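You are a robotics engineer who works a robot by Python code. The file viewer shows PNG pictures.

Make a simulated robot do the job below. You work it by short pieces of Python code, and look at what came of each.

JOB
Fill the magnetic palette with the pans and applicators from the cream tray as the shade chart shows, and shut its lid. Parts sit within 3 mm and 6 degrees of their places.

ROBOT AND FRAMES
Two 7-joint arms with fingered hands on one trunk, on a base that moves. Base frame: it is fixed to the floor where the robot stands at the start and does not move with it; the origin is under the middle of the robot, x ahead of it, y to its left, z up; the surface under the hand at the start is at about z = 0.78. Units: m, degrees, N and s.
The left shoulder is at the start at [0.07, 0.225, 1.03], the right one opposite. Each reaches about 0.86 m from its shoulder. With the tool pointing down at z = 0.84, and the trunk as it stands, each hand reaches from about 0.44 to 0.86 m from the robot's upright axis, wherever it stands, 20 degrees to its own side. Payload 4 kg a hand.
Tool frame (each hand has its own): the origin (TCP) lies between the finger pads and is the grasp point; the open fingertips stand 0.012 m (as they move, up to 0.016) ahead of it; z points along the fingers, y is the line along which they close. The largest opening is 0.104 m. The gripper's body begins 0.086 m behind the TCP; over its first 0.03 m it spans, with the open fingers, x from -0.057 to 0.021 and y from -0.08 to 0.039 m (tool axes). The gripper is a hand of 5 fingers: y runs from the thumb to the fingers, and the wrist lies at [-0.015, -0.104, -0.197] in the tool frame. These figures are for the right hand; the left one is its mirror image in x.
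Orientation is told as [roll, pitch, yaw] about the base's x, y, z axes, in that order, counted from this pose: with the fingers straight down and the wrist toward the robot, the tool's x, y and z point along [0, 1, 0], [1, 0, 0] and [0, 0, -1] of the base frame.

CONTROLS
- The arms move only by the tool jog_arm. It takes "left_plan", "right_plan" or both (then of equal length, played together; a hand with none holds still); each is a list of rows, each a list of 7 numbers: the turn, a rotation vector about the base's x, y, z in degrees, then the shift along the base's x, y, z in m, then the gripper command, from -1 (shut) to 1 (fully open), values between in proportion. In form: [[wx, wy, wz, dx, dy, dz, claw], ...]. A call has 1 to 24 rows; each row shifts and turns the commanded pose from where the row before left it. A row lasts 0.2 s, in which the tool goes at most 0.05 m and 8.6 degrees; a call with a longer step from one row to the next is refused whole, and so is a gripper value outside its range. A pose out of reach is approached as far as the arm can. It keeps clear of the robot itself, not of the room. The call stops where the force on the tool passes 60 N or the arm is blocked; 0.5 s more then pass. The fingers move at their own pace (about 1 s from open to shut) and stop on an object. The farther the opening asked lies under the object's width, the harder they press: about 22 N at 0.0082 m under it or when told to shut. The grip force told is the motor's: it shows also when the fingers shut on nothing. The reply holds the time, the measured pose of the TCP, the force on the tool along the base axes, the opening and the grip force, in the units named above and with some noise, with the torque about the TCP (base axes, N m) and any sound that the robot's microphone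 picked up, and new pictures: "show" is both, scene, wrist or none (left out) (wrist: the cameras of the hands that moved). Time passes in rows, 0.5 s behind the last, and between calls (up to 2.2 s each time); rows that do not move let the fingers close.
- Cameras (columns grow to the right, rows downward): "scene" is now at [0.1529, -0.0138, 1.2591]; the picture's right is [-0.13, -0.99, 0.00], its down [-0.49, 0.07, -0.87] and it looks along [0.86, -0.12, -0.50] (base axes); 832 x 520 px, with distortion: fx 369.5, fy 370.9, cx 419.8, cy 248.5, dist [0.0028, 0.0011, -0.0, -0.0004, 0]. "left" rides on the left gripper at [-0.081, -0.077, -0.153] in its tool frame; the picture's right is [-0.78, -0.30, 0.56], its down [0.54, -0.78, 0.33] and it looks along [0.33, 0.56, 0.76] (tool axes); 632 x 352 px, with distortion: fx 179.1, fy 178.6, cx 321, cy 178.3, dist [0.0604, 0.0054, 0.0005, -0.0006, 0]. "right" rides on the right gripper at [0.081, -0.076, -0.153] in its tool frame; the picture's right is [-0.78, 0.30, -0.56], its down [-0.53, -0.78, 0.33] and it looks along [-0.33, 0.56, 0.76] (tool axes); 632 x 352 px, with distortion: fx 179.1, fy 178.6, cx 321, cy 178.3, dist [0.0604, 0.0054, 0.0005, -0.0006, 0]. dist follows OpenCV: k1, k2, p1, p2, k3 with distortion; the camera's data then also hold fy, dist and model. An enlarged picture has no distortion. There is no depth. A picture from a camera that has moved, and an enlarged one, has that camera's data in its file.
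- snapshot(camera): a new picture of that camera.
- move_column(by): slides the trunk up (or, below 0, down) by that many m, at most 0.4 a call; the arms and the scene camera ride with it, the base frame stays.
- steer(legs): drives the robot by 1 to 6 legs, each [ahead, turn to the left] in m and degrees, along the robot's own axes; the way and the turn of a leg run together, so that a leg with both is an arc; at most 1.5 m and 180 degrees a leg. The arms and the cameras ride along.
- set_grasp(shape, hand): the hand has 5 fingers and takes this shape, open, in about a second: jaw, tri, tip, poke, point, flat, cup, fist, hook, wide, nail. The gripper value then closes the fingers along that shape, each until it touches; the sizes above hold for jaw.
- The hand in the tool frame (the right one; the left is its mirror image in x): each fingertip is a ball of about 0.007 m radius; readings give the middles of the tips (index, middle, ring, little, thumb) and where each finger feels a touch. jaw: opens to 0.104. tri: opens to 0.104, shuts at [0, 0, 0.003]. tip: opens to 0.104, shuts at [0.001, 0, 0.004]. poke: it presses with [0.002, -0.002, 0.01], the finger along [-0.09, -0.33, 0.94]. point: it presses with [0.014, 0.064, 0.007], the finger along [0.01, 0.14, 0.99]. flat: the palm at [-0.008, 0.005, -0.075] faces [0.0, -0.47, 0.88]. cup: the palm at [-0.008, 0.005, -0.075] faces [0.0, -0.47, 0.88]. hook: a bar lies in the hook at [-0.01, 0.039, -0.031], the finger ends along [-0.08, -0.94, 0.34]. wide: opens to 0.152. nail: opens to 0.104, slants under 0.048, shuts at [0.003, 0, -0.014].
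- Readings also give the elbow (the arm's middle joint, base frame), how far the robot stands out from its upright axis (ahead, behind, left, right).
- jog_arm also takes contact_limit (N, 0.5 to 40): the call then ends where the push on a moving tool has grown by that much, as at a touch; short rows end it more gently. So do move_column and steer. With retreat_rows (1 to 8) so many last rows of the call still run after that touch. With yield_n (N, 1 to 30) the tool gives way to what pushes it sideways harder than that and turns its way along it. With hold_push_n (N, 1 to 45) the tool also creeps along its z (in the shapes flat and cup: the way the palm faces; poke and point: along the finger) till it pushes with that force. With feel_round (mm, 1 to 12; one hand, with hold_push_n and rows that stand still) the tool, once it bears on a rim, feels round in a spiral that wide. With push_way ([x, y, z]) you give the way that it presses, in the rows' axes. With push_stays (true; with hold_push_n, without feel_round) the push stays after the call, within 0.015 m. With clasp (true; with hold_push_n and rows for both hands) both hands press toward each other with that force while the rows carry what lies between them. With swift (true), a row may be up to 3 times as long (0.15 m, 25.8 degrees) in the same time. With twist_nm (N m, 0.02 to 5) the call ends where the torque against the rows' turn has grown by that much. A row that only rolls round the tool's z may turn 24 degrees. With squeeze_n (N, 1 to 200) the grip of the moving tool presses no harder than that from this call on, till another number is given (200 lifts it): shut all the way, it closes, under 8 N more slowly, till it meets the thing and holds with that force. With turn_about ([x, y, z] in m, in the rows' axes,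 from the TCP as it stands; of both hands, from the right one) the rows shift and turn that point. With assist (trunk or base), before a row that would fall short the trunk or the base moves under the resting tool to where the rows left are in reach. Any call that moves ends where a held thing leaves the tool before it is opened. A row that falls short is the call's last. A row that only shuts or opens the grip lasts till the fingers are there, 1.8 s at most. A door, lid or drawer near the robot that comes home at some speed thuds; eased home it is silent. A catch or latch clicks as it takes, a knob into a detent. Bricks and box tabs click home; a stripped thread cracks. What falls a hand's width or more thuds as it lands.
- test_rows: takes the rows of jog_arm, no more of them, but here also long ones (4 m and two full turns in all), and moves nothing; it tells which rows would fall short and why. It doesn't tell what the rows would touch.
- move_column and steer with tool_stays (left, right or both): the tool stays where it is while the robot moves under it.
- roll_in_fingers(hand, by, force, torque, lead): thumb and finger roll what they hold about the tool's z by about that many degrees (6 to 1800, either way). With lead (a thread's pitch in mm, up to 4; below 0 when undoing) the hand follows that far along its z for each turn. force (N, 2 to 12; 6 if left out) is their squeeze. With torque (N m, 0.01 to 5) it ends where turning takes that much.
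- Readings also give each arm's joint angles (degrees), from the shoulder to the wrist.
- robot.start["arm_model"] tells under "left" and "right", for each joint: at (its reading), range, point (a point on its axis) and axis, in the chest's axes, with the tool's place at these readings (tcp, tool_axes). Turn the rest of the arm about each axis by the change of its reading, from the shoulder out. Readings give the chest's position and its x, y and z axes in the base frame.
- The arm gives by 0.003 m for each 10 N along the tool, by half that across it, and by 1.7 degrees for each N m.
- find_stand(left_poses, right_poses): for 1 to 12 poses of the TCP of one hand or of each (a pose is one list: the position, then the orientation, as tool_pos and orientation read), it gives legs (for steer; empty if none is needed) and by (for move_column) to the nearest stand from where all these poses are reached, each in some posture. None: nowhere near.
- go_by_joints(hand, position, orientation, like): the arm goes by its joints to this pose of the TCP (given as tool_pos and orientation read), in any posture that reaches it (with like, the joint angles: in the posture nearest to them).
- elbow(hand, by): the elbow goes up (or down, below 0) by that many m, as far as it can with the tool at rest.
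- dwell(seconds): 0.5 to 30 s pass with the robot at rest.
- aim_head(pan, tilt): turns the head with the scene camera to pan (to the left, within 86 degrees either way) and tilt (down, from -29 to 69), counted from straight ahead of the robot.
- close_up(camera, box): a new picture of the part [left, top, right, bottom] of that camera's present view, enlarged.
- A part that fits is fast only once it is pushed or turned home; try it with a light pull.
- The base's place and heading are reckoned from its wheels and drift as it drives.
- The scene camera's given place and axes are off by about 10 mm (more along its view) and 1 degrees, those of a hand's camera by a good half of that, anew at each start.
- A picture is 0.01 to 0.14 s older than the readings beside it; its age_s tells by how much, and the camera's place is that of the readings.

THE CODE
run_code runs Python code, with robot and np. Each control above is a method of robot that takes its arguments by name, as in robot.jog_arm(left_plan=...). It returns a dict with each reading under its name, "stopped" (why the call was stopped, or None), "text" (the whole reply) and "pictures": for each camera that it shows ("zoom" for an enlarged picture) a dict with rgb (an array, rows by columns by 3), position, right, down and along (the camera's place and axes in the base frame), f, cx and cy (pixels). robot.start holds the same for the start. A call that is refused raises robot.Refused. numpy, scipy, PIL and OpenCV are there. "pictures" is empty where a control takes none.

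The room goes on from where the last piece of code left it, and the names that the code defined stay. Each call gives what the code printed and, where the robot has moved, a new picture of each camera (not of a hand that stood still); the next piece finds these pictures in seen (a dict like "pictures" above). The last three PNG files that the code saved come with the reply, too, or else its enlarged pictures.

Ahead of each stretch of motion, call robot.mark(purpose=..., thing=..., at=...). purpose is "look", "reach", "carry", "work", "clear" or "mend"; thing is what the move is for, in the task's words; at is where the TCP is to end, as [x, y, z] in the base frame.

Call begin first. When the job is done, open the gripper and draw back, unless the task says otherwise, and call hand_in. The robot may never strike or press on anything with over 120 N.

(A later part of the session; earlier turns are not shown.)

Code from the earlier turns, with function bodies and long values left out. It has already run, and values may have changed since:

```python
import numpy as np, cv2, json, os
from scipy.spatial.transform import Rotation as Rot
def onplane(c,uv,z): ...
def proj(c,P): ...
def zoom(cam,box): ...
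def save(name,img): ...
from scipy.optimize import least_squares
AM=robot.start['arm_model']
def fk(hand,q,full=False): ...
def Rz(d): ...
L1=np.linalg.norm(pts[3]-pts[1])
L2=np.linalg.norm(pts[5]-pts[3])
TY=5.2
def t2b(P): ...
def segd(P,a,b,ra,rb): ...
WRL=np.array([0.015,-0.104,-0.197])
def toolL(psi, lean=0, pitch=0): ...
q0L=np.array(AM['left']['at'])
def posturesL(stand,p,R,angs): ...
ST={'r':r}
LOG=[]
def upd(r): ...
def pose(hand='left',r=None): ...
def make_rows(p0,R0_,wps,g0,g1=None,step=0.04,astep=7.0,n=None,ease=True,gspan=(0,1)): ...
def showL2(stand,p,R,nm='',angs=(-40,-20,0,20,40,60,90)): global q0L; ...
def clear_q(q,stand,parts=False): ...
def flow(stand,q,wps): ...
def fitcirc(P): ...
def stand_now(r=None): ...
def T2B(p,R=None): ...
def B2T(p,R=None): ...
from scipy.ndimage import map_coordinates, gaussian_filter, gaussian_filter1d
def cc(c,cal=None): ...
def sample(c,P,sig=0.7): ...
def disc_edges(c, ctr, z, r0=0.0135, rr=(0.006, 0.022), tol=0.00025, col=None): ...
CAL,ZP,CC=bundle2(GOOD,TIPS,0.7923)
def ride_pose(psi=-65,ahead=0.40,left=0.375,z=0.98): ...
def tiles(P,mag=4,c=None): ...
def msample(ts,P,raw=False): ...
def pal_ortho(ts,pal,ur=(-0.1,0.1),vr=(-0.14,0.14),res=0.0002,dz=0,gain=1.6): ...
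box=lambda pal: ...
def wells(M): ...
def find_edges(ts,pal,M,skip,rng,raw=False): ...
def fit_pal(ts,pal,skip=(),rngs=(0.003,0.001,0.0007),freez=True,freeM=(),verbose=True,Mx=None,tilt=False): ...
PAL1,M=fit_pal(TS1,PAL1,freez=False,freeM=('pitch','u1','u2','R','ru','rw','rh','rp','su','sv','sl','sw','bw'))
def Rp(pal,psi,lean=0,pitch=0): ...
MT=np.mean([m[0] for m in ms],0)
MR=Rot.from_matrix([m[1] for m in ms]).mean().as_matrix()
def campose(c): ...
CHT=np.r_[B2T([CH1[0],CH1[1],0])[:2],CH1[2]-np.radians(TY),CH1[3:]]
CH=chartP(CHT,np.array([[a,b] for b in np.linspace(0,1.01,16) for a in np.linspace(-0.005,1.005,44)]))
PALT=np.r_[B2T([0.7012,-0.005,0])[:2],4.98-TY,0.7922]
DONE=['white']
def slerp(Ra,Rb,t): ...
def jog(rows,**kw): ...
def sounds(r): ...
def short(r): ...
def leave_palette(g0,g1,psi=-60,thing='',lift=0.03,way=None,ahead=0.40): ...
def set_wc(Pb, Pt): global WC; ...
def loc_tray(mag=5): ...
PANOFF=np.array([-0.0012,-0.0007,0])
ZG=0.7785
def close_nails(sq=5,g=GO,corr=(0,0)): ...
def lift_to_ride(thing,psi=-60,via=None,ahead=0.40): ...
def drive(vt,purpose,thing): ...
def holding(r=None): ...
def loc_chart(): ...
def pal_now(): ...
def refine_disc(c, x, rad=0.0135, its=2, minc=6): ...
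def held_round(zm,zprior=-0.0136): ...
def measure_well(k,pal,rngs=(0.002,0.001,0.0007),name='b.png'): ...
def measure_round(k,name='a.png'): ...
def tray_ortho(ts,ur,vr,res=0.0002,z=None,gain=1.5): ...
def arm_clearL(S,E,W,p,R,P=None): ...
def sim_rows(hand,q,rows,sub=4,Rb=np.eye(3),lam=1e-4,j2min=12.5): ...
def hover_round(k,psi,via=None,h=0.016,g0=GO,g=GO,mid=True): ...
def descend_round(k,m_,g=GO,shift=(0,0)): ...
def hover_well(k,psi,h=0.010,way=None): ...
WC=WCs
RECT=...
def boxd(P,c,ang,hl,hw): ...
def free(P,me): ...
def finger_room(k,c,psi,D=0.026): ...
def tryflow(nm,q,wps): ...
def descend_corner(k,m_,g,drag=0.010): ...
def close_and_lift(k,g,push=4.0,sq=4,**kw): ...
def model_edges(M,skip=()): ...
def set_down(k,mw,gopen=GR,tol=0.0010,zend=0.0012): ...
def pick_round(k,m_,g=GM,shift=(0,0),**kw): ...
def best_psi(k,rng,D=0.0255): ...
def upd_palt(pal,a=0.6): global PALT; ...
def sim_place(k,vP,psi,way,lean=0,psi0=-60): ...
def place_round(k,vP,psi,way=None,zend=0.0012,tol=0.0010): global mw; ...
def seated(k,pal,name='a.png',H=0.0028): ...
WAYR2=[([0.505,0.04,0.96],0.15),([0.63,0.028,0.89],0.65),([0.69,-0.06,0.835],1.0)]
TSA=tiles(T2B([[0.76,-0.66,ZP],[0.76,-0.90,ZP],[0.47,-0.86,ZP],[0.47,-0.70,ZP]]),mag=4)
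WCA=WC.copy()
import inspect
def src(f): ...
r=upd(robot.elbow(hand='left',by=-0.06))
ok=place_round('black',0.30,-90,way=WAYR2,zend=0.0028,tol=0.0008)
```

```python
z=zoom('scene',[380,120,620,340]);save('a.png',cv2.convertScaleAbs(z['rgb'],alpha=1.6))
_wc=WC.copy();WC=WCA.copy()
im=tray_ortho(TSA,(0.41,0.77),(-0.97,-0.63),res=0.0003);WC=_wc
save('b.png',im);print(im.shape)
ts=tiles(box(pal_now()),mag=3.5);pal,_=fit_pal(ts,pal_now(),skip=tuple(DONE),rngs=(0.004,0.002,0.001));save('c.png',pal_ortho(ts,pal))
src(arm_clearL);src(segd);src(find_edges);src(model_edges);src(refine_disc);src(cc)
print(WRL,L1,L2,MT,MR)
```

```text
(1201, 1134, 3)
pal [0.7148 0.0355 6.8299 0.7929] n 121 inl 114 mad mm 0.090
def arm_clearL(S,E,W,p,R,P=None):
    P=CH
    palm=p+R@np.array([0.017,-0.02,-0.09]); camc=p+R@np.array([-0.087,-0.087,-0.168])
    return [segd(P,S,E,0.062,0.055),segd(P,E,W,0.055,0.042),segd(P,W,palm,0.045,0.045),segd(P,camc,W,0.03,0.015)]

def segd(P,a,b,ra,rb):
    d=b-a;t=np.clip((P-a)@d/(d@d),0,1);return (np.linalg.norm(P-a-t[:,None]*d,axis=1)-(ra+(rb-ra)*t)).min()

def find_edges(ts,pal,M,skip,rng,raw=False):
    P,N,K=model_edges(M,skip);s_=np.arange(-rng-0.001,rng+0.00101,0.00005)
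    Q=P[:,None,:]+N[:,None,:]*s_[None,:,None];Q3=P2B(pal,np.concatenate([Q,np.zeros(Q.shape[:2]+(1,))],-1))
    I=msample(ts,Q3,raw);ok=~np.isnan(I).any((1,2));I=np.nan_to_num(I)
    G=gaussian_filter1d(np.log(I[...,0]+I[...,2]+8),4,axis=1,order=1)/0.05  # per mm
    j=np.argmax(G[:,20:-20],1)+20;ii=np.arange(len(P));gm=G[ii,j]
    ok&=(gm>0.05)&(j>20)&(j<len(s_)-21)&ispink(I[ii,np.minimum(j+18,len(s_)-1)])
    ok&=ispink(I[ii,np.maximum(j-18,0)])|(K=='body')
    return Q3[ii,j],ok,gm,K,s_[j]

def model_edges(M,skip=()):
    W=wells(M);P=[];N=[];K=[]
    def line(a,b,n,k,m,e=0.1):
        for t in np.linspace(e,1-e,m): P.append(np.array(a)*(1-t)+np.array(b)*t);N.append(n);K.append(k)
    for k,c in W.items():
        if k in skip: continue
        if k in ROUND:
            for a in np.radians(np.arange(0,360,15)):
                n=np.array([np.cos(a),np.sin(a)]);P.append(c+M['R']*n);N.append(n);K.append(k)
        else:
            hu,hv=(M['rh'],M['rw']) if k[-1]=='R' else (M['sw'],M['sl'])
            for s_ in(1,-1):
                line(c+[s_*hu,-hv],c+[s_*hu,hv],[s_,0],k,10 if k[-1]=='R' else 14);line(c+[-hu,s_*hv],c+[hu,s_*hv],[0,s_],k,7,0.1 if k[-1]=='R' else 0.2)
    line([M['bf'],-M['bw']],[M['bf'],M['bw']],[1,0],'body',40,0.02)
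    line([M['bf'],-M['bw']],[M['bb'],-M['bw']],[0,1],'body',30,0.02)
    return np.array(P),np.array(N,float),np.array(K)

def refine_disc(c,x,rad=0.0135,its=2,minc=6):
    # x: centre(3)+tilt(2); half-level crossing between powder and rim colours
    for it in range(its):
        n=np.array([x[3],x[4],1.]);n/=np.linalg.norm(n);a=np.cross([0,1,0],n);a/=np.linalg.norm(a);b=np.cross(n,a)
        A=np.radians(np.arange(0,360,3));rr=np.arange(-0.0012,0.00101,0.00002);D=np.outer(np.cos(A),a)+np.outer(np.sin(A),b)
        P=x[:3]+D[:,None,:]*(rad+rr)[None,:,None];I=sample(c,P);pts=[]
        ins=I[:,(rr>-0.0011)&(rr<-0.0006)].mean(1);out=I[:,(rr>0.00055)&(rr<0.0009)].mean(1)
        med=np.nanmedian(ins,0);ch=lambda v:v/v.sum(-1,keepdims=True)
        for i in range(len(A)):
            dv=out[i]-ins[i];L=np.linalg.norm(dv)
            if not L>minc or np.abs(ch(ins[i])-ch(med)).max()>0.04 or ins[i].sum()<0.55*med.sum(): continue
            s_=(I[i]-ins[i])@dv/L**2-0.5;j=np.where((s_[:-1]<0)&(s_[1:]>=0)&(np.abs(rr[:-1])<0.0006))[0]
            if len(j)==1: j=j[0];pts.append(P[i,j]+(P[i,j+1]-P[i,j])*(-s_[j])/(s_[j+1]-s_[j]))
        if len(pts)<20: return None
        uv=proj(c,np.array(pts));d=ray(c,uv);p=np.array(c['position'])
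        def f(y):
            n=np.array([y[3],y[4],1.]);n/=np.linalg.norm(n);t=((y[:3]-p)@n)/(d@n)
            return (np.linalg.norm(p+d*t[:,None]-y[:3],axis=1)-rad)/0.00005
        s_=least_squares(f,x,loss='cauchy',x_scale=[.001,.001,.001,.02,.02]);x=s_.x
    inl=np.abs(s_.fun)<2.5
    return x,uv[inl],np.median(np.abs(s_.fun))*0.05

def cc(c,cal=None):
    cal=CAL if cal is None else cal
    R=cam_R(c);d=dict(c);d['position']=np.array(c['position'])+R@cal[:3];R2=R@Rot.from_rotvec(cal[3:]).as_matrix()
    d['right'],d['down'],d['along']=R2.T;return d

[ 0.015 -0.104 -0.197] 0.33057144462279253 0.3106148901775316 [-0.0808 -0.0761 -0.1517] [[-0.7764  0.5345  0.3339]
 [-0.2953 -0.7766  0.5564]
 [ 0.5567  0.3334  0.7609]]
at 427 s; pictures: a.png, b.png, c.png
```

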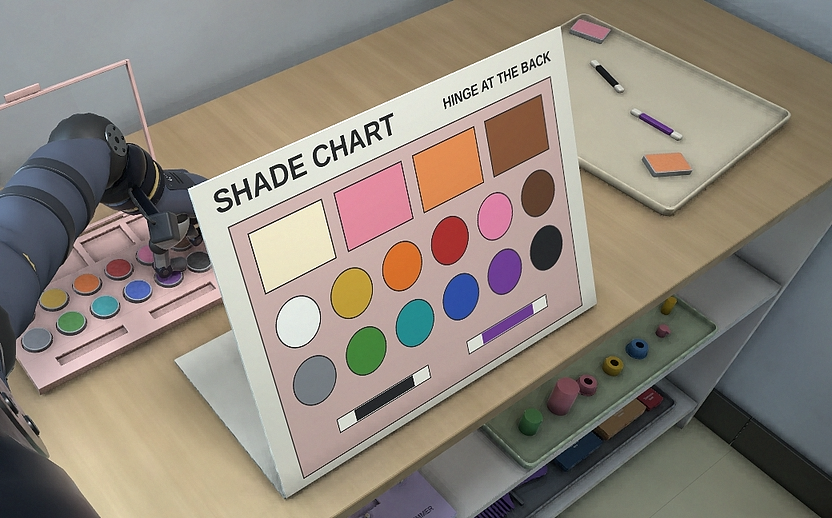

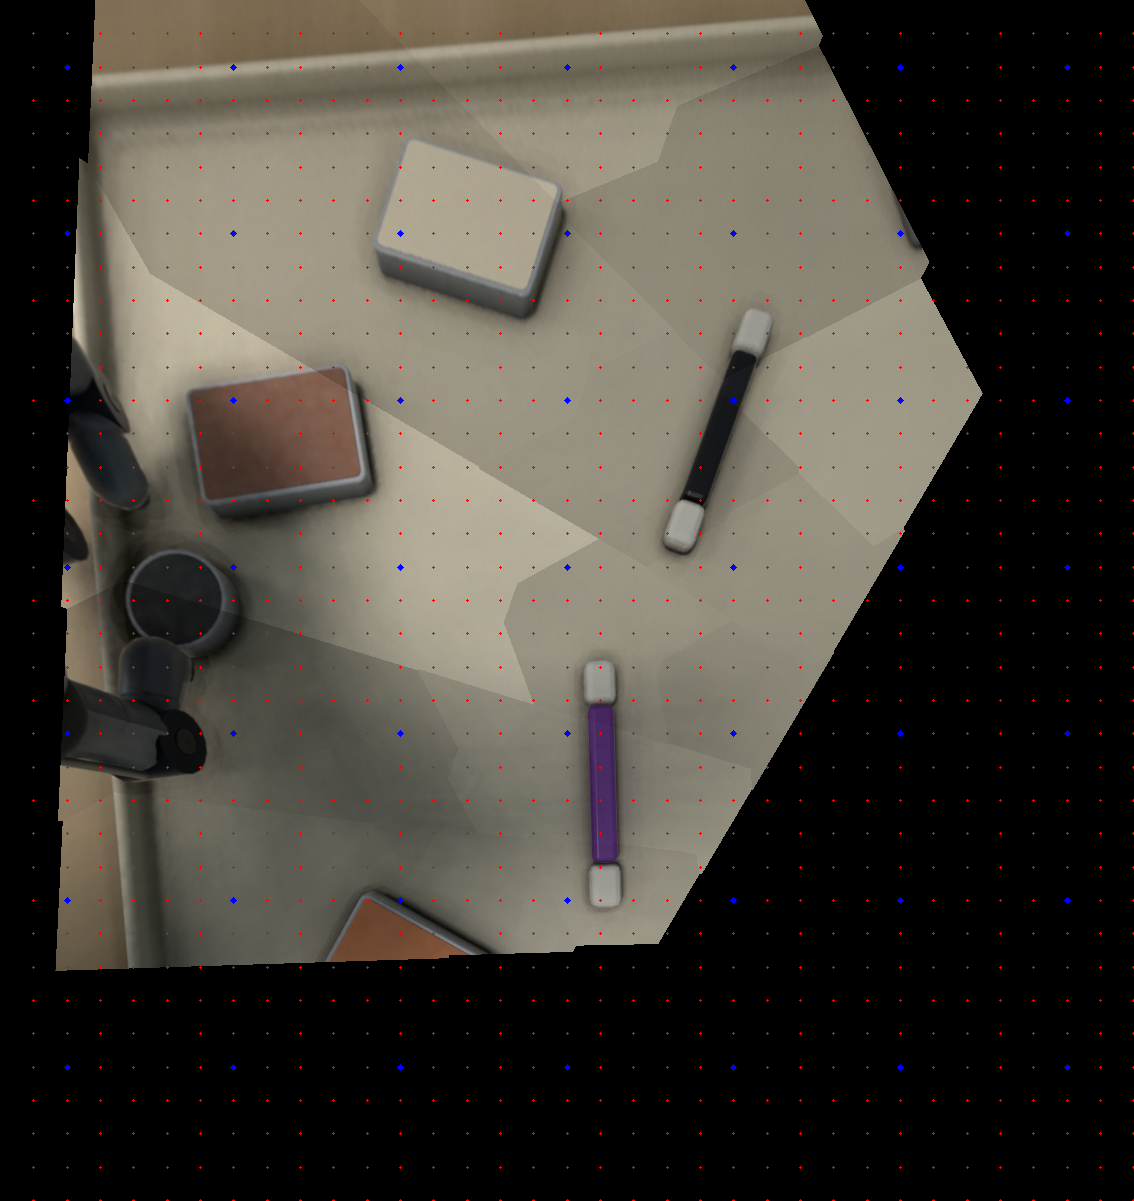

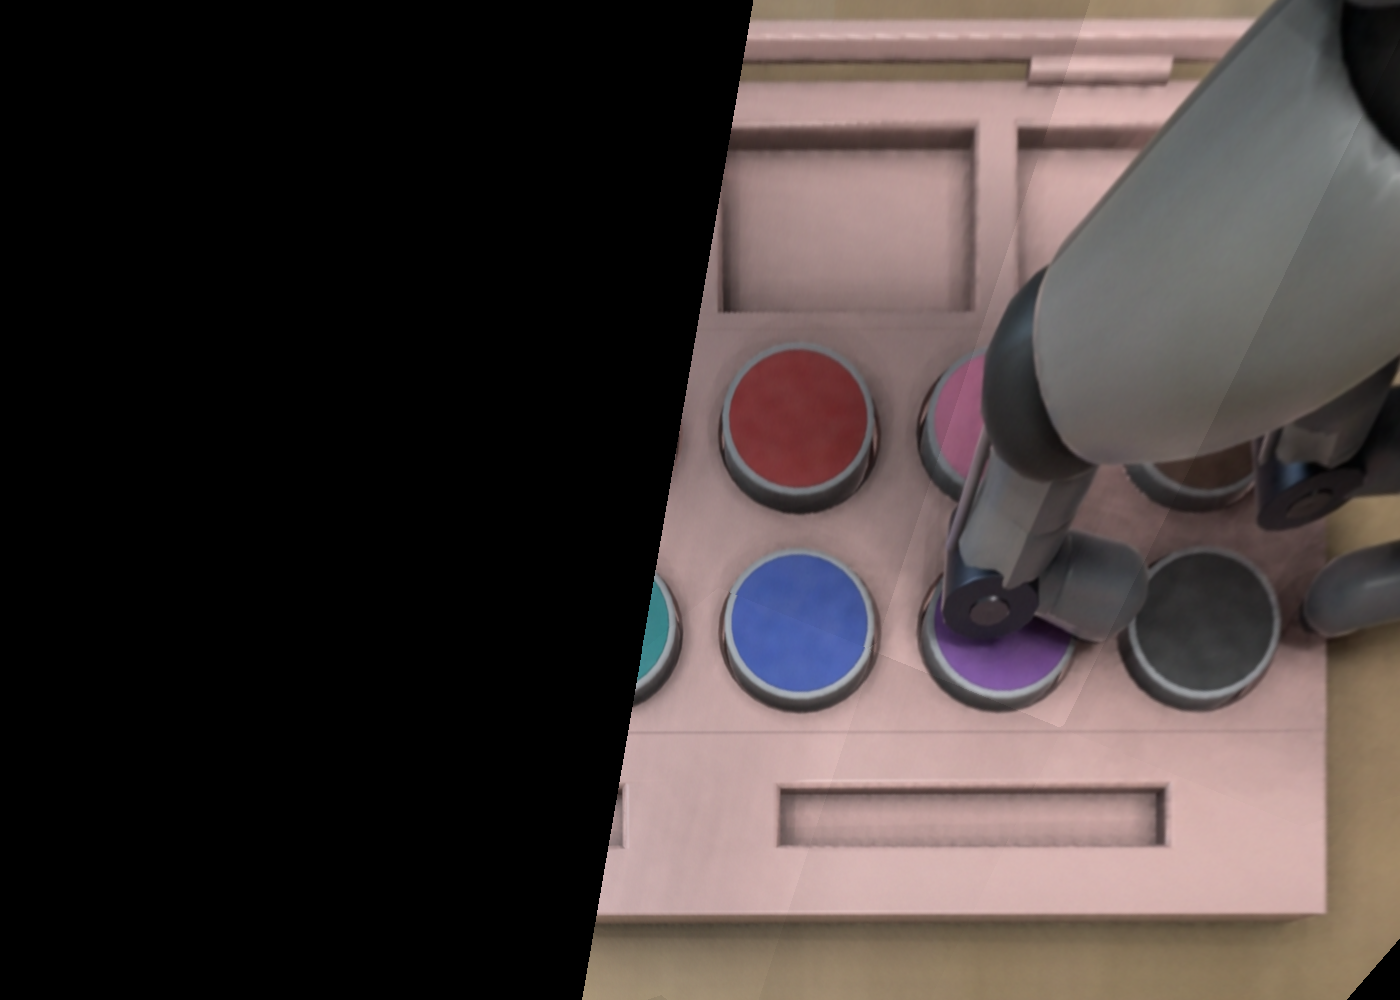

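```python
seenw=set()
for l in LOG:
    if l.get('left_shape')=='nail' and 'left_fingertips' in l:
        k=(round(l['left_width'],3),l['left_finger_force']>1)
        if k in seenw: continue
        seenw.add(k);f=np.array(l['left_fingertips'])*1e3
        print(l['time'],l['left_width'],l['left_finger_force'],'idx',f[0].round(1),'thumb',f[4].round(1),'sep %.1f'%(f[0,1]-f[4,1]),'little',f[3].round(1),l.get('left_touch'))
print(CH.shape,CH.min(0),CH.max(0),PANOFF,ZG,ZP)
```

```text
38.7 0.0933 0.0 idx [-0.7 56.3  2.8] thumb [  0.6 -58.2   1.9] sep 114.5 little [ 35.5  -9.5 -63.9] None
40.6 0.0474 6.5 idx [ -0.9  27.6 -14.2] thumb [ -0.4 -31.3 -11.2] sep 58.9 little [ 36.4  -8.6 -61.5] None
43.0 0.0415 0.0 idx [ -0.9  27.6 -14.2] thumb [ -1.8 -29.1 -15.1] sep 56.7 little [ 36.4  -8.6 -61.5] [[-0.0054, 0.025, -0.0062], None, None, None, None]
45.0 0.025 4.8 idx [ -2.2  19.4 -14.6] thumb [ -3.4 -21.1 -15.6] sep 40.5 little [ 36.3  -7.  -67.5] [[-0.0033, 0.0142, -0.011], None, None, None, [-0.0011, -0.0151, -0.0127]]
48.0 0.0244 4.8 idx [ -2.7  18.9 -13.3] thumb [ -1.7 -21.3 -15.7] sep 40.2 little [ 37.   -5.9 -69. ] [[-0.0027, 0.0139, -0.0136], None, None, None, [-0.0018, -0.0147, -0.0134]]
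65.5 0.0379 0.0 idx [ -2.1  24.2 -14. ] thumb [ -1.2 -27.6 -14.5] sep 51.8 little [ 36.8  -6.7 -69.5] [[-0.006, 0.0195, -0.0066], None, None, None, [0.0004, -0.0262, -0.0064]]
89.9 0.023 5.1 idx [ -2.3  17.3 -13. ] thumb [ -1.2 -22.3 -13.3] sep 39.6 little [ 36.8  -5.8 -69.1] [[-0.0009, 0.0142, -0.0097], None, None, None, [-0.0002, -0.0163, -0.0078]]
92.0 0.0364 0.0 idx [ -2.1  24.9 -14.2] thumb [ -0.7 -26.  -14.6] sep 50.9 little [ 35.5  -8.  -63.4] None
115.9 0.0347 0.1 idx [ -1.5  24.9 -12.8] thumb [ -0.5 -25.2 -15.1] sep 50.1 little [ 36.6  -6.5 -64.4] None
119.1 0.041 0.1 idx [ -0.4  28.  -14.7] thumb [ -0.9 -29.  -14.7] sep 57.0 little [ 36.7  -7.7 -62.3] None
125.8 0.0327 0.0 idx [ -2.5  24.5 -13.8] thumb [ -1.2 -24.8 -15.1] sep 49.3 little [ 35.6  -8.1 -60.7] None
131.5 0.032 0.1 idx [ -2.5  24.5 -13.8] thumb [ -1.2 -24.8 -15.1] sep 49.3 little [ 35.6  -8.1 -60.7] [[0.0012, 0.0359, -0.0114], None, None, None, None]
135.0 0.0257 4.5 idx [ -3.5  20.3 -13.8] thumb [ -1.9 -20.6 -15. ] sep 40.9 little [ 36.2  -7.8 -67. ] [[-0.0033, 0.0145, -0.0136], None, None, None, [-0.0014, -0.0166, -0.0121]]
159.0 0.0374 0.1 idx [ -1.9  26.5 -13.5] thumb [ -1.1 -27.4 -15.1] sep 53.9 little [ 36.2  -7.8 -61.9] None
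189.2 0.0271 3.8 idx [ -2.4  20.1 -13.5] thumb [ -1.4 -21.7 -16.1] sep 41.8 little [ 36.1  -7.6 -65. ] [[-0.0026, 0.0134, -0.0137], None, None, None, [0.0004, -0.0197, -0.011]]
277.1 0.0304 0.0 idx [ -2.2  22.6 -13. ] thumb [ -1.6 -22.6 -15.2] sep 45.2 little [ 36.2  -9.  -65.3] None
372.9 0.0309 0.0 idx [ -1.3  22.8 -12.8] thumb [ -1.5 -23.2 -14.8] sep 46.0 little [ 35.8  -8.  -63.9] None
395.4 0.0279 4.7 idx [ -3.   17.6 -13.9] thumb [ -2.1 -22.7 -16.2] sep 40.3 little [ 35.8  -8.5 -63.1] [[-0.0014, 0.0133, -0.0141], None, None, None, [-0.0002, -0.0216, -0.0106]]
(704, 3) [ 0.374  -0.4956  0.782 ] [ 0.539  -0.0649  1.0458] [-0.0012 -0.0007  0.    ] 0.7785 0.791993296788792
at 427 s; pictures: none, as the robot has not moved
```

```python
RA,RB=0.0230,0.0162
def smp(c,P): return msample(c,P) if isinstance(c,list) else sample(c,P)
def campos(c): return cc(c[0])['position'] if isinstance(c,list) else np.array(c['position'])
def rect_coarse(c,ctr,R,a=None,b=None):
    # R: columns long axis, short axis, normal. returns centre, R
    a=a or RA;b=b or RB;ctr=np.array(ctr,float);R=R.copy()
    for it in range(3):
        A=np.radians(np.arange(0,360,4));rad=np.arange(0.003,0.042,0.0001)
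        L=np.stack([np.outer(np.cos(A),rad),np.outer(np.sin(A),rad),np.zeros((len(A),len(rad)))],-1)
        I=np.log(smp(c,ctr+L@R.T)+6);pts=[]
        for i in range(len(A)):
            ok=~np.isnan(I[i]).any(1);n=len(ok) if ok.all() else np.argmin(ok)
            if n<40: continue
            g=gaussian_filter1d(I[i,:n],2.5,axis=0,order=1);ch=g-g.mean(1,keepdims=True)*0.6;m=np.linalg.norm(ch,axis=1);th=max(0.3*m.max(),0.004)
            pk=[j for j in range(1,len(m)-1) if m[j]>th and m[j]>=m[j-1] and m[j]>m[j+1]]
            if pk: pts.append(L[i,pk[0],:2])
        if len(pts)<20: return None
        pts=np.array(pts)
        def res(y):
            q=(pts-y[:2])@Rz(np.degrees(y[2]))[:2,:2];return np.maximum(np.abs(q[:,0])-a,np.abs(q[:,1])-b)
        best=None
        for x0 in ([(dx,dy,da) for dx in(-.008,0,.008) for dy in(-.008,0,.008) for da in(-.15,0,.15)] if it==0 else [(0,0,0)]):
            s_=least_squares(lambda y:res(y)/0.0004,x0,loss='cauchy',x_scale=[.001,.001,.05])
            if best is None or s_.cost<best.cost: best=s_
        y=best.x;ctr=ctr+R@np.r_[y[:2],0];R=R@Rz(np.degrees(y[2]));n=(np.abs(res(y))<0.0006).sum()
    return ctr,R,int(n)
def rect_fine(c,ctr,R,dof='full',its=3,minc=6,a=None,b=None):
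    a=a or RA;b=b or RB;ctr=np.array(ctr,float);R=R.copy();p=campos(c)
    for it in range(its):
        E=[];N=[]
        for s_ in(1,-1):
            for t in np.linspace(-a+0.003,a-0.003,34): E.append([t,s_*b,0]);N.append([0,s_,0])
            for t in np.linspace(-b+0.003,b-0.003,24): E.append([s_*a,t,0]);N.append([s_,0,0])
        E=np.array(E);N=np.array(N,float);rr=np.arange(-0.0014,0.00121,0.00002)
        P=ctr+(E[:,None,:]+N[:,None,:]*rr[None,:,None])@R.T;I=smp(c,P)
        ins=I[:,(rr>-0.0013)&(rr<-0.0007)].mean(1);out=I[:,(rr>0.0005)&(rr<0.0009)].mean(1);med=np.nanmedian(ins,0);ch=lambda v:v/v.sum(-1,keepdims=True);pts=[];ix=[]
        for i in range(len(E)):
            dv=out[i]-ins[i];L=np.linalg.norm(dv)
            if not L>minc or np.abs(ch(ins[i])-ch(med)).max()>0.05 or ins[i].sum()<0.45*med.sum(): continue
            s_=(I[i]-ins[i])@dv/L**2-0.5;j=np.where((s_[:-1]<0)&(s_[1:]>=0)&(np.abs(rr[:-1])<0.0007))[0]
            if len(j)==1: j=j[0];pts.append(P[i,j]+(P[i,j+1]-P[i,j])*(-s_[j])/(s_[j+1]-s_[j]));ix.append(i)
        if len(pts)<25: return None
        d=np.array(pts)-p;Ni=N[ix]
        def f(y):
            y=y.copy()
            if dof!='full': y[2]=0;y[3:5]=0
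            if dof!='size': y[6:]=0
            R2=R@Rot.from_rotvec(y[3:6]).as_matrix();c2=ctr+R@y[:3];n=R2[:,2];X=(p+d*(((c2-p)@n)/(d@n))[:,None]-c2)@R2
            f.o=(c2,R2,a+y[6],b+y[7]);return ((X*Ni).sum(1)-np.abs(Ni[:,0])*(a+y[6])-np.abs(Ni[:,1])*(b+y[7]))/0.00005
        s_=least_squares(lambda y:np.r_[f(y),y*[100,100,100,5,5,5,100,100]],np.zeros(8),loss='cauchy',x_scale=[.001]*3+[.02]*3+[.001]*2);e=f(s_.x);ctr,R,a,b=f.o
    inl=np.abs(e)<3;sides=[int((inl&(Ni@np.array(n)>0.5)).sum()) for n in ([1,0,0],[-1,0,0],[0,1,0],[0,-1,0])]
    return dict(c=ctr,R=R,a=a,b=b,sides=sides,mad=np.median(np.abs(e))*0.05,pts=np.array(pts)[inl])
_wc=WC.copy();WC=WCA.copy()
for k,g in (('creamR',(0.7055,-0.7705,-107)),('brownR',(0.640,-0.713,-81))):
    P,R=T2B([g[0],g[1],ZP],Rz(g[2]));o=rect_coarse(TSA,P,R);print(k,B2T(o[0]),o[2])
    e=rect_fine(TSA,o[0],o[1],'size');print('  ',B2T(e['c']),np.degrees(np.arctan2(e['R'][1,0],e['R'][0,0]))-TY+WC[2],e['a'],e['b'],e['sides'],e['mad'])
WC=_wc
```

```text
creamR [ 0.7057 -0.7697  0.792 ] 60
   [ 0.7058 -0.7701  0.792 ] -107.69145404942822 0.02349615660636624 0.016557940597216707 [24, 24, 33, 34] 0.02057208829864439
brownR [ 0.6398 -0.712   0.792 ] 71
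   [ 0.64   -0.7124  0.792 ] -80.91058568718302 0.023642209436184336 0.01663800108193991 [24, 24, 34, 34] 0.01966340523879527
at 427 s; pictures: none, as the robot has not moved
```

```python
_wc=WC.copy();WC=WCA.copy()
P=T2B([0.591,-0.683,ZP])
for t in TSA:
    c=cc(t);uv=proj(c,P)[0]
    if 80<uv[0]<550 and 60<uv[1]<290:
        e=disc_edges(c,P,ZP,tol=0.0005)
        if e:
            o=refine_disc(c,np.r_[e['c'],ZP,0,0],rad=0.0136,its=3);print('black',uv,o and (o[0],len(o[1]),fitcirc(onplane(c,o[1],ZP))))
print(campose(TSA[0])[0])
im=tray_ortho(TSA,(0.61,0.735),(-0.805,-0.68),res=0.0001);WC=_wc;save('a.png',im)
RECT['creamR']=[0.7058,-0.7701,-107.7];RECT['brownR']=[0.640,-0.7124,-80.9]
print(AM['left']['range'])
for k,psi in (('creamR',-107.7),('brownR',-80.9),('orangeR',-120),('orangeR',60),('pinkR',17.5)):
    for lean in (15,20):
        for zt in ((1.30,) if k!='pinkR' else (1.25,1.2,1.15)):
            showL2([0.028,-0.47,-90,zt],[*RECT[k][:2],0.779],toolL(psi,lean,-2),'%s %d %d %.2f'%(k,psi,lean,zt),angs=(-20,-10,0,10,20,30,40))
for k in ('creamR','pinkR','orangeR','brownR'):
    for vP in (0.28,0.32,0.36,0.40):
        showL2([0.028,vP,-90,1.30],[*(PALT[:2]+wells(M)[k]),0.787],toolL(-91,18,-1),'%s %.2f'%(k,vP),angs=(0,10,20,30,40,50))
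```

```text
[ 0.6949 -0.5871  0.7955]
[[-66.0, 170.0], [-23.0, 147.0], [-147.0, 147.0], [2.0, 144.0], [-164.0, 164.0], [-115.0, 115.0], [-172.0, 172.0]]
creamR -107 15 1.30 d=0.572    90    71    51    31    12    -5   -20 [   7.   24.   75.   61.   41.  -78. -105.]
creamR -107 20 1.30 d=0.561    89    70    50    30    10    -8   -24 [   6.   21.   75.   65.   42.  -75. -108.]
brownR -80 15 1.30 d=0.475    72    59    43    26    10    -5   -19 [  0.   2.  78.  92.  34. -69. -80.]
brownR -80 20 1.30 d=0.467    73    61    47    31    15     1   -12 [ -0.  -1.  77.  94.  33. -64. -82.]
orangeR -120 15 1.30 d=0.423    89    89    79    67    53    41    28 [  -4.  -11.   68.  105.   41.  -86. -104.]
orangeR -120 20 1.30 d=0.416    85    85    77    67    56    44    33 [  -5.  -13.   68.  106.   42.  -82. -109.]
orangeR 60 15 1.30 d=0.503   211    --    --    --    --    --    -- [   7.    4.   31.   84.  -32. -115.  104.]
orangeR 60 20 1.30 d=0.516   211    --    --    --    --    --    -- [  10.    6.   32.   80.  -31. -115.  101.]
pinkR 17 15 1.25 d=0.650  
pinkR 17 15 1.20 d=0.630   194   188   182   176   170   166   162 [ 47.  32.  26.  29. -42. -82.  67.]
pinkR 17 15 1.15 d=0.613   180   172   163   155   147   140   134 [ 45.  31.  27.  41. -41. -90.  60.]
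pinkR 17 20 1.25 d=0.665  
pinkR 17 20 1.20 d=0.645  
pinkR 17 20 1.15 d=0.629   182   177   172   166   161   157   154 [ 51.  33.  23.  30. -43. -89.  61.]
creamR 0.28 d=0.564   180   193   195   195   195   195 [ -6.  27.  66.  64.  51. -61. -86.]
creamR 0.32 d=0.572   192   195   195   195   195   195 [ -3.  29.  61.  61.  49. -58. -83.]
creamR 0.36 d=0.581   195   195   195   195   195   195 [  1.  31.  55.  57.  48. -55. -80.]
creamR 0.40 d=0.594   195   195   195   195   195   195 [  6.  34.  49.  52.  47. -51. -77.]
pinkR 0.28 d=0.576   141   151   151   151   151   151 [ -1.  30.  58.  59.  49. -56. -81.]
pinkR 0.32 d=0.587   150   151   151   151   151   151 [  3.  32.  52.  55.  48. -53. -78.]
pinkR 0.36 d=0.601   151   151   151   151   151   151 [  9.  35.  45.  48.  47. -50. -76.]
pinkR 0.40 d=0.616   151   151   151   151   151   151 [ 17.  38.  38.  39.  47. -45. -76.]
orangeR 0.28 d=0.593    99   109   117   118   118   118 [  6.  34.  49.  52.  47. -51. -77.]
orangeR 0.32 d=0.608   108   115   118   118   118   118 [ 12.  36.  42.  44.  47. -48. -76.]
orangeR 0.36 d=0.625   113   118   118   118   118   118 [ 21.  39.  34.  33.  49. -43. -77.]
orangeR 0.40 d=0.644  
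brownR 0.28 d=0.616    58    65    71    77    82    86 [ 16.  38.  38.  40.  47. -45. -76.]
brownR 0.32 d=0.634    63    67    71    74    77    80 [ 27.  41.  29.  25.  51. -39. -79.]
brownR 0.36 d=0.654  
brownR 0.40 d=0.675
at 427 s; pictures: a.png
```

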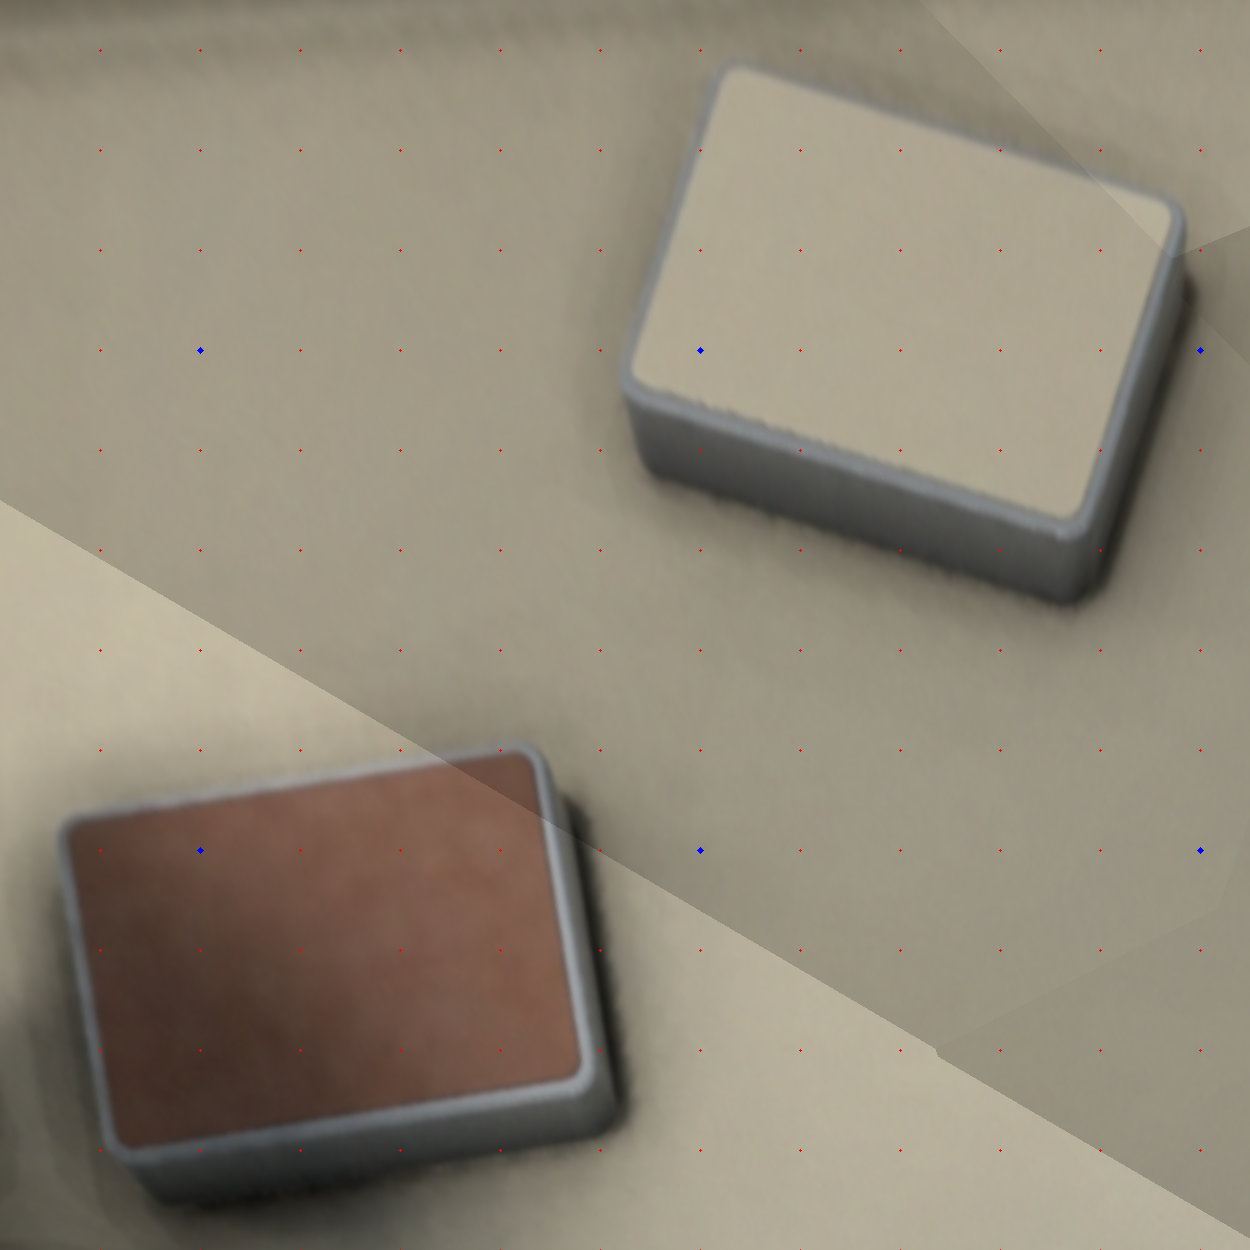

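```python
_wc=WC.copy();WC=WCA.copy()
cam=B2T(campos(TSA));print(cam)
def px(x,y): return np.array([0.735-y*1e-4,-0.68-x*1e-4])
for top,bot in (((850,462),(870,535)),((350,1128),(385,1175)),((1128,400),(1150,465))):
    T_,B_=px(*top),px(*bot);d=np.linalg.norm(T_-cam[:2]);db=np.linalg.norm(B_-cam[:2]);print('h mm',(cam[2]-ZP)*(d/db-1)*1e3)
im=tray_ortho(TSA,(0.565,0.625),(-0.72,-0.655),res=0.0001);save('a.png',im)
# colour profiles across the near long edge of the cream pan and the near edge of the black round
def prof(P0,n,name):
    s=np.arange(-0.003,0.014,0.0002);I=msample(TSA,T2B(np.c_[P0+np.outer(s,n),np.full(len(s),ZP)]));print(name,np.round(I.mean(1)).astype(int).tolist())
n=(Rz(-107.7-90)@[1,0,0])[:2];prof(np.array([0.7058,-0.7701])+n*0.01656,n,'cream near');prof(np.array([0.7058,-0.7701])-n*0.01656,-n,'cream far')
n=(Rz(-80.9-90)@[1,0,0])[:2];prof(np.array([0.640,-0.7124])+n*0.01664,n,'brown near');prof(np.array([0.640,-0.7124])-n*0.01664,-n,'brown far')
WC=_wc
```

```text
[ 0.5223 -0.786   0.9448]
h mm 7.138221904351603
h mm 7.671643418963355
h mm 5.866916637267755
cream near [108, 108, 108, 108, 108, 108, 108, 108, 108, 108, 108, 108, 108, 106, 103, 98, 92, 89, 86, 87, 88, 88, 88, 86, 81, 74, 67, 60, 57, 55, 55, 55, 54, 54, 53, 52, 51, 51, 50, 49, 49, 48, 47, 47, 46, 46, 46, 45, 44, 43, 42, 41, 40, 38, 38, 38, 40, 43, 47, 52, 57, 61, 64, 66, 69, 71, 72, 74, 75, 76, 77, 78, 79, 80, 80, 81, 81, 82, 82, 83, 84, 85, 86, 87, 87]
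cream far [107, 107, 107, 107, 107, 108, 108, 108, 108, 108, 108, 107, 106, 104, 101, 97, 92, 88, 86, 84, 84, 84, 84, 84, 83, 84, 84, 84, 84, 84, 85, 85, 85, 86, 86, 86, 87, 88, 88, 89, 89, 89, 89, 89, 89, 89, 89, 89, 89, 90, 90, 90, 89, 89, 89, 95, 95, 96, 96, 96, 97, 97, 97, 98, 98, 99, 99, 99, 99, 99, 98, 98, 97, 97, 96, 96, 95, 94, 93, 93, 92, 92, 92, 91, 91]
brown near [43, 43, 43, 43, 42, 42, 42, 43, 42, 42, 41, 41, 40, 41, 46, 52, 60, 66, 68, 67, 65, 62, 58, 54, 50, 45, 42, 41, 40, 39, 38, 37, 36, 35, 34, 33, 32, 31, 30, 28, 27, 26, 25, 24, 22, 21, 20, 18, 17, 18, 19, 21, 23, 26, 28, 30, 31, 32, 34, 35, 37, 38, 39, 40, 41, 41, 41, 42, 43, 44, 45, 46, 48, 49, 50, 50, 51, 52, 53, 53, 54, 54, 54, 55, 55]
brown far [65, 66, 66, 66, 67, 67, 68, 68, 68, 68, 68, 68, 69, 72, 78, 86, 94, 100, 104, 104, 105, 104, 104, 104, 103, 104, 105, 106, 106, 107, 107, 108, 108, 109, 109, 109, 109, 109, 110, 110, 111, 112, 112, 112, 113, 113, 114, 114, 114, 114, 114, 115, 115, 116, 116, 117, 117, 117, 118, 118, 118, 119, 119, 119, 119, 119, 120, 120, 120, 120, 119, 119, 120, 120, 120, 120, 120, 120, 99, 100, 100, 100, 100, 100, 100]
at 427 s; pictures: a.png
```

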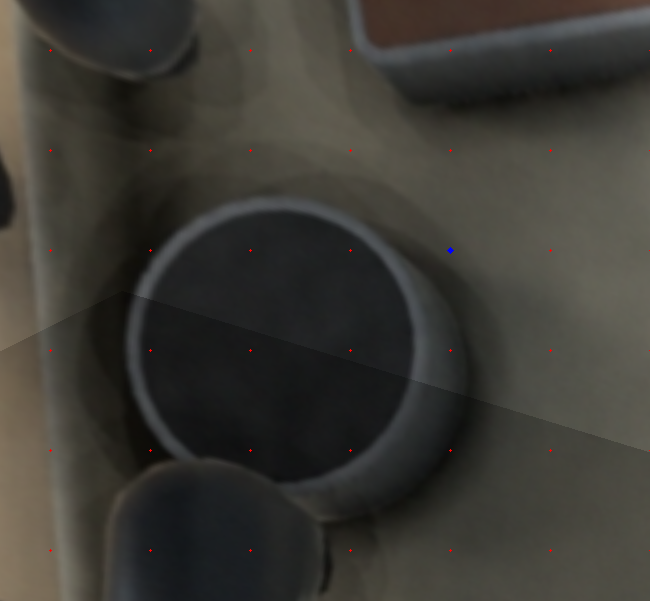

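```python
RA,RB=0.0234,0.0165;LEAN=18
def rideT(stand,psi,lean=0,ahead=0.40,left=0.375,z=0.98):
    return np.array([stand[0],stand[1],0])+Rz(stand[2])@np.array([ahead,left,z]),toolL(psi,lean)
def simc(stand,q,wps,name=''):
    Q,c,s_,e,n=flow(stand,q,wps);cs=np.array([clear_q(x,stand,True)[0] for x in Q]).min(0)
    print('%-22s'%name,(cs*1e3).round(),'sw %.0f err %.0f n%d'%(s_,e*1e3,n),Q[-1].round());return Q[-1]
def simdrive(q,v0=0.3,v1=-0.47,zt=1.3): return min(clear_q(q,[0.028,x,-90,zt])[0] for x in np.linspace(v0,v1,20))
st=stand_now();p0,R0_=pose();p0T,R0T=B2T(p0),Rz(-TY+WC[2])@R0_
for psi,lean,ahead in ((-60,0,0.40),(-75,10,0.40),(-90,18,0.40),(-90,18,0.44),(-75,18,0.44)):
    pr,Rr=rideT(st,psi,lean,ahead)
    way=[([0.69,-0.06,0.835],0.0),([0.63,0.028,0.89],0.25),([0.505,0.04,0.96],0.75)]
    q1=simc(st,ST['r']['left_joint angles'],[(p0T+[0,0,0.018],R0T)]+[(P,slerp(R0T,Rr,t)) for P,t in way]+[(pr,Rr)],'leave %d %d %.2f'%(psi,lean,ahead));print('     drive clear %.0f'%(simdrive(q1)*1e3))
    s2=[0.028,-0.47,-90,1.3];pr,Rr=rideT(s2,psi,lean,ahead)
    for k in ('creamR','brownR','orangeR'):
        tg=np.r_[RECT[k][:2],0.779];Rg=toolL(RECT[k][2],LEAN,-2)
        simc(s2,q1,[(tg+(pr-tg)*np.array([0.15,0.15,0])+[0,0,0.066],slerp(Rr,Rg,0.9)),(tg+[0,0,0.016],Rg),(tg,Rg)],'   '+k)
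```

```text
leave -60 0 0.40       [189.  74.  71.  46.  29.  83.] sw 27 err 0 n16 [ -8.  23.  15. 135.   9. -97.  29.]
     drive clear 42
   creamR              [  1. -45. 157. 150. 318. 260.] sw 65 err 0 n11 [-25.  42.  34.  64.  90. -45. -91.]
   brownR              [ 38. -42.  89. 119. 265. 209.] sw 77 err 0 n10 [-44.  32.  32.  93.  43. -27. -21.]
   orangeR             [ 35. -12.  92.  86. 246. 192.] sw 98 err 0 n11 [-51.  46.  12. 106.  58. -16. -44.]
leave -75 10 0.40      [189.  74.  77.  46.  36.  77.] sw 31 err 0 n16 [ -8.  27.  12. 135.  11. -95.  16.]
     drive clear 31
   creamR              [  1. -47. 157. 148. 318. 260.] sw 64 err 0 n11 [-24.  41.  35.  64.  89. -46. -91.]
   brownR              [ 29. -42.  89. 119. 265. 209.] sw 74 err 0 n10 [-42.  30.  34.  93.  44. -29. -25.]
   orangeR             [ 28. -12.  92.  86. 246. 192.] sw 96 err 0 n9 [-51.  44.  13. 106.  60. -18. -47.]
leave -90 18 0.40      [189.  74.  82.  46.  34.  70.] sw 33 err 0 n16 [-10.  28.  12. 136.  13. -90.   1.]
     drive clear 30
   creamR              [  3. -46. 157. 146. 316. 259.] sw 61 err 0 n11 [-23.  40.  37.  64.  86. -47. -91.]
   brownR              [ 29. -42.  88. 118. 265. 208.] sw 68 err 0 n10 [-40.  26.  36.  93.  45. -32. -31.]
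   orangeR             [ 30.  -9.  92.  86. 246. 192.] sw 90 err 0 n8 [-49.  40.  16. 106.  63. -22. -54.]
leave -90 18 0.44      [189.  74.  77.  46.  34.  63.] sw 32 err 0 n17 [ -2.  28.   7. 129.  12. -90.   2.]
     drive clear 27
   creamR              [  4. -47. 166. 152. 326. 271.] sw 60 err 0 n12 [-23.  39.  37.  64.  86. -48. -91.]
   brownR              [ 23. -42.  90. 120. 269. 214.] sw 69 err 0 n11 [-40.  27.  36.  93.  45. -31. -30.]
   orangeR             [ 25.  -9.  92.  86. 246. 192.] sw 90 err 0 n8 [-49.  40.  16. 106.  63. -22. -54.]
leave -75 18 0.44      [189.  74.  79.  46.  31.  70.] sw 26 err 0 n17 [  2.  23.   3. 128.  -2. -98.  11.]
     drive clear 44
   creamR              [  1. -48. 164. 153. 327. 272.] sw 63 err 0 n12 [-24.  41.  35.  64.  88. -46. -91.]
   brownR              [ 33. -42.  90. 120. 269. 214.] sw 74 err 0 n11 [-42.  30.  33.  93.  44. -29. -24.]
   orangeR             [ 32. -12.  92.  86. 246. 192.] sw 98 err 0 n9 [-51.  46.  12. 106.  58. -17. -44.]
at 427 s; pictures: none, as the robot has not moved
```

```python
def qsol(stand,p,R,sw,q0=None,j2min=13.5):
    global q0L
    q0L=np.array(q0 if q0 is not None else [-5,25,60,80,40,-70,-60.],float)
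    for s_ in np.arange(sw,sw+60,2.0):
        d,res=posturesL(stand,np.array(p),R,angs=[s_])
        if not res: return None
        if res[0][2]<0.004 and res[0][1][1]>=j2min: return res[0][1]
        q0L=res[0][1].copy()
def jpath(stand,qa,qb,name='',n=21):
    Rb=Rz(stand[2]);o=np.array([stand[0],stand[1],stand[3]]);Q=np.linspace(qa,qb,n)
    cs=np.array([clear_q(x,stand,True)[0] for x in Q]).min(0);P=np.array([o+Rb@fk('left',x)[0] for x in Q])
    d=P[-1]-P[0];dev=np.linalg.norm(np.cross(P-P[0],d),axis=1).max()/np.linalg.norm(d)
    print('%-12s'%name,(cs*1e3).round(),'sw %.0f dev %.0f zmin %.3f'%(clear_q(qb,stand)[1],dev*1e3,P[:,2].min()),np.round(qb));return cs.min(),P
for q1,nm in (([-8,23,15,135,9,-97,29.],'ride -60'),([2,23,3,128,-2,-98,11.],'ride -75')):
  print(nm)
  for v in (-0.475,):
    s2=[0.028,v,-90,1.3]
    for k in ('creamR','brownR','orangeR'):
        tg=np.r_[RECT[k][:2],0.779];Rg=toolL(RECT[k][2],LEAN,-2)
        qh=qsol(s2,tg+[0,0,0.03],Rg,-5);c,P=jpath(s2,q1,qh,k);print('     z',P[::2,2].round(3))
        simc(s2,qh,[(tg,Rg)],'     down')
```

```text
ride -60
creamR       [ 46.  46. 190. 161. 340. 294.] sw -5 dev 56 zmin 0.809 [   8.   21.   79.   70.   37.  -83. -105.]
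     z [0.981 0.969 0.958 0.947 0.933 0.918 0.9   0.88  0.858 0.834 0.809]
     down              [ 81.  64. 198. 172. 349. 310.] sw -5 err 0 n1 [   8.   22.   79.   64.   38.  -78. -109.]
brownR       [ 46. -14.  89. 118. 270. 215.] sw 43 dev 41 zmin 0.809 [-29.  14.  52.  99.  45. -50. -49.]
     z [0.981 0.96  0.94  0.92  0.9   0.882 0.864 0.847 0.833 0.82  0.809]
     down              [ 89. -17.  97. 124. 279. 225.] sw 43 err 0 n1 [-27.  13.  51.  93.  46. -45. -53.]
Traceback (most recent call last):
  File "code104", line 20, in <module>
    qh=qsol(s2,tg+[0,0,0.03],Rg,-5);c,P=jpath(s2,q1,qh,k);print('     z',P[::2,2].round(3))
                                        ~~~~~^^^^^^^^^^^^
  File "code104", line 10, in jpath
    Rb=Rz(stand[2]);o=np.array([stand[0],stand[1],stand[3]]);Q=np.linspace(qa,qb,n)
                                                               ~~~~~~~~~~~^^^^^^^^^
TypeError: unsupported operand type(s) for -: 'NoneType' and 'float'
at 427 s; pictures: none, as the robot has not moved
```

```python
def qsol(stand,p,R,sws,q0=None,j2min=14.0):
    global q0L
    q0L=np.array(q0 if q0 is not None else [5,15,75,85,35,-75,-90.],float)
    for s_ in sws:
        d,res=posturesL(stand,np.array(p),R,angs=[s_])
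        if not res: return None
        if res[0][2]<0.004 and res[0][1][1]>=j2min: return res[0][1]
        q0L=res[0][1].copy()
q1=[-8,23,15,135,9,-97,29.]
for zt in (1.30,1.38):
  for v in (-0.475,-0.42):
    s2=[0.028,v,-90,zt];print(s2)
    for k in ('creamR','brownR','orangeR'):
        tg=np.r_[RECT[k][:2],0.779];Rg=toolL(RECT[k][2],LEAN,-2)
        qh=qsol(s2,tg+[0,0,0.03],Rg,np.arange(-10,-90,-3.))
        if qh is None: print(k,'none');continue
        c,P=jpath(s2,q1,qh,k);print('     z',P[::2,2].round(3),'u',P[::4,0].round(2),'v',P[::4,1].round(2))
        simc(s2,qh,[(tg,Rg)],'     down')
```

```text
[0.028, -0.475, -90, 1.3]
creamR       [ 46.  46. 190. 161. 340. 292.] sw -10 dev 65 zmin 0.809 [  11.   21.   82.   70.   33.  -85. -108.]
     z [0.981 0.972 0.963 0.953 0.94  0.925 0.907 0.886 0.861 0.835 0.809] u [0.4  0.5  0.59 0.66 0.69 0.71] v [-0.87 -0.87 -0.85 -0.81 -0.78 -0.77]
     down              [ 93.  73. 198. 172. 349. 310.] sw -10 err 0 n1 [  11.   21.   82.   64.   34.  -80. -111.]
brownR       [ 46.  46.  79. 103. 248. 193.] sw -79 dev 273 zmin 0.809 [  55.   15.  129.   99.   -8.  -85. -139.]
     z [0.981 1.025 1.063 1.089 1.095 1.08  1.044 0.992 0.93  0.866 0.809] u [0.4  0.57 0.69 0.75 0.73 0.64] v [-0.87 -0.87 -0.79 -0.7  -0.66 -0.71]
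     down              [258. 100.  97. 124. 279. 225.] sw -79 err 0 n1 [  52.   15.  132.   93.   -6.  -81. -140.]
orangeR none
[0.028, -0.42, -90, 1.3]
creamR       [ 39.  39. 189. 159. 312. 273.] sw -10 dev 59 zmin 0.809 [  15.   22.   75.   65.   32.  -79. -104.]
     z [0.981 0.971 0.961 0.95  0.938 0.923 0.904 0.883 0.86  0.835 0.809] u [0.4  0.5  0.59 0.65 0.69 0.71] v [-0.82 -0.82 -0.81 -0.79 -0.77 -0.77]
     down              [ 66.  46. 198. 172. 349. 310.] sw -10 err 0 n1 [  15.   23.   75.   59.   33.  -74. -107.]
brownR none
orangeR none
[0.028, -0.475, -90, 1.38]
creamR       [ 85.  75. 190. 161. 340. 292.] sw -10 dev 87 zmin 0.809 [  11.   24.   83.   51.   36.  -72. -118.]
     z [1.061 1.044 1.027 1.009 0.989 0.965 0.938 0.908 0.875 0.841 0.809] u [0.4  0.52 0.61 0.68 0.71 0.71] v [-0.87 -0.87 -0.84 -0.81 -0.77 -0.77]
     down              [105.  73. 198. 172. 349. 310.] sw -11 err 0 n1 [  11.   27.   83.   40.   37.  -66. -124.]
brownR       [ 85.  81.  80. 101. 250. 195.] sw -76 dev 284 zmin 0.809 [  45.   15.  134.   83.   -1.  -75. -140.]
     z [1.061 1.093 1.12  1.134 1.13  1.106 1.062 1.003 0.935 0.867 0.809] u [0.4  0.58 0.71 0.77 0.74 0.64] v [-0.87 -0.87 -0.79 -0.69 -0.65 -0.71]
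     down              [258.  97.  97. 124. 279. 225.] sw -76 err 0 n1 [  42.   15.  136.   76.    1.  -71. -141.]
orangeR none
[0.028, -0.42, -90, 1.38]
creamR       [ 75.  52. 190. 159. 329. 278.] sw -10 dev 82 zmin 0.809 [  15.   26.   75.   45.   36.  -65. -115.]
     z [1.061 1.042 1.025 1.006 0.985 0.962 0.935 0.905 0.873 0.84  0.809] u [0.4  0.51 0.61 0.68 0.71 0.71] v [-0.82 -0.83 -0.81 -0.79 -0.77 -0.77]
     down              [ 82.  52. 198. 172. 349. 310.] sw -11 err 0 n1 [  16.   30.   76.   32.   38.  -59. -121.]
brownR       [ 82.  68.  75.  87. 241. 187.] sw -88 dev 306 zmin 0.809 [  52.   15.  135.   80.   -6.  -67. -142.]
     z [1.061 1.098 1.129 1.146 1.142 1.115 1.067 1.003 0.931 0.863 0.809] u [0.4  0.59 0.72 0.78 0.75 0.64] v [-0.82 -0.82 -0.74 -0.65 -0.62 -0.71]
     down              [243.  93.  97. 124. 279. 225.] sw -88 err 0 n1 [  48.   16.  137.   73.   -4.  -64. -143.]
orangeR none
at 427 s; pictures: none, as the robot has not moved
```

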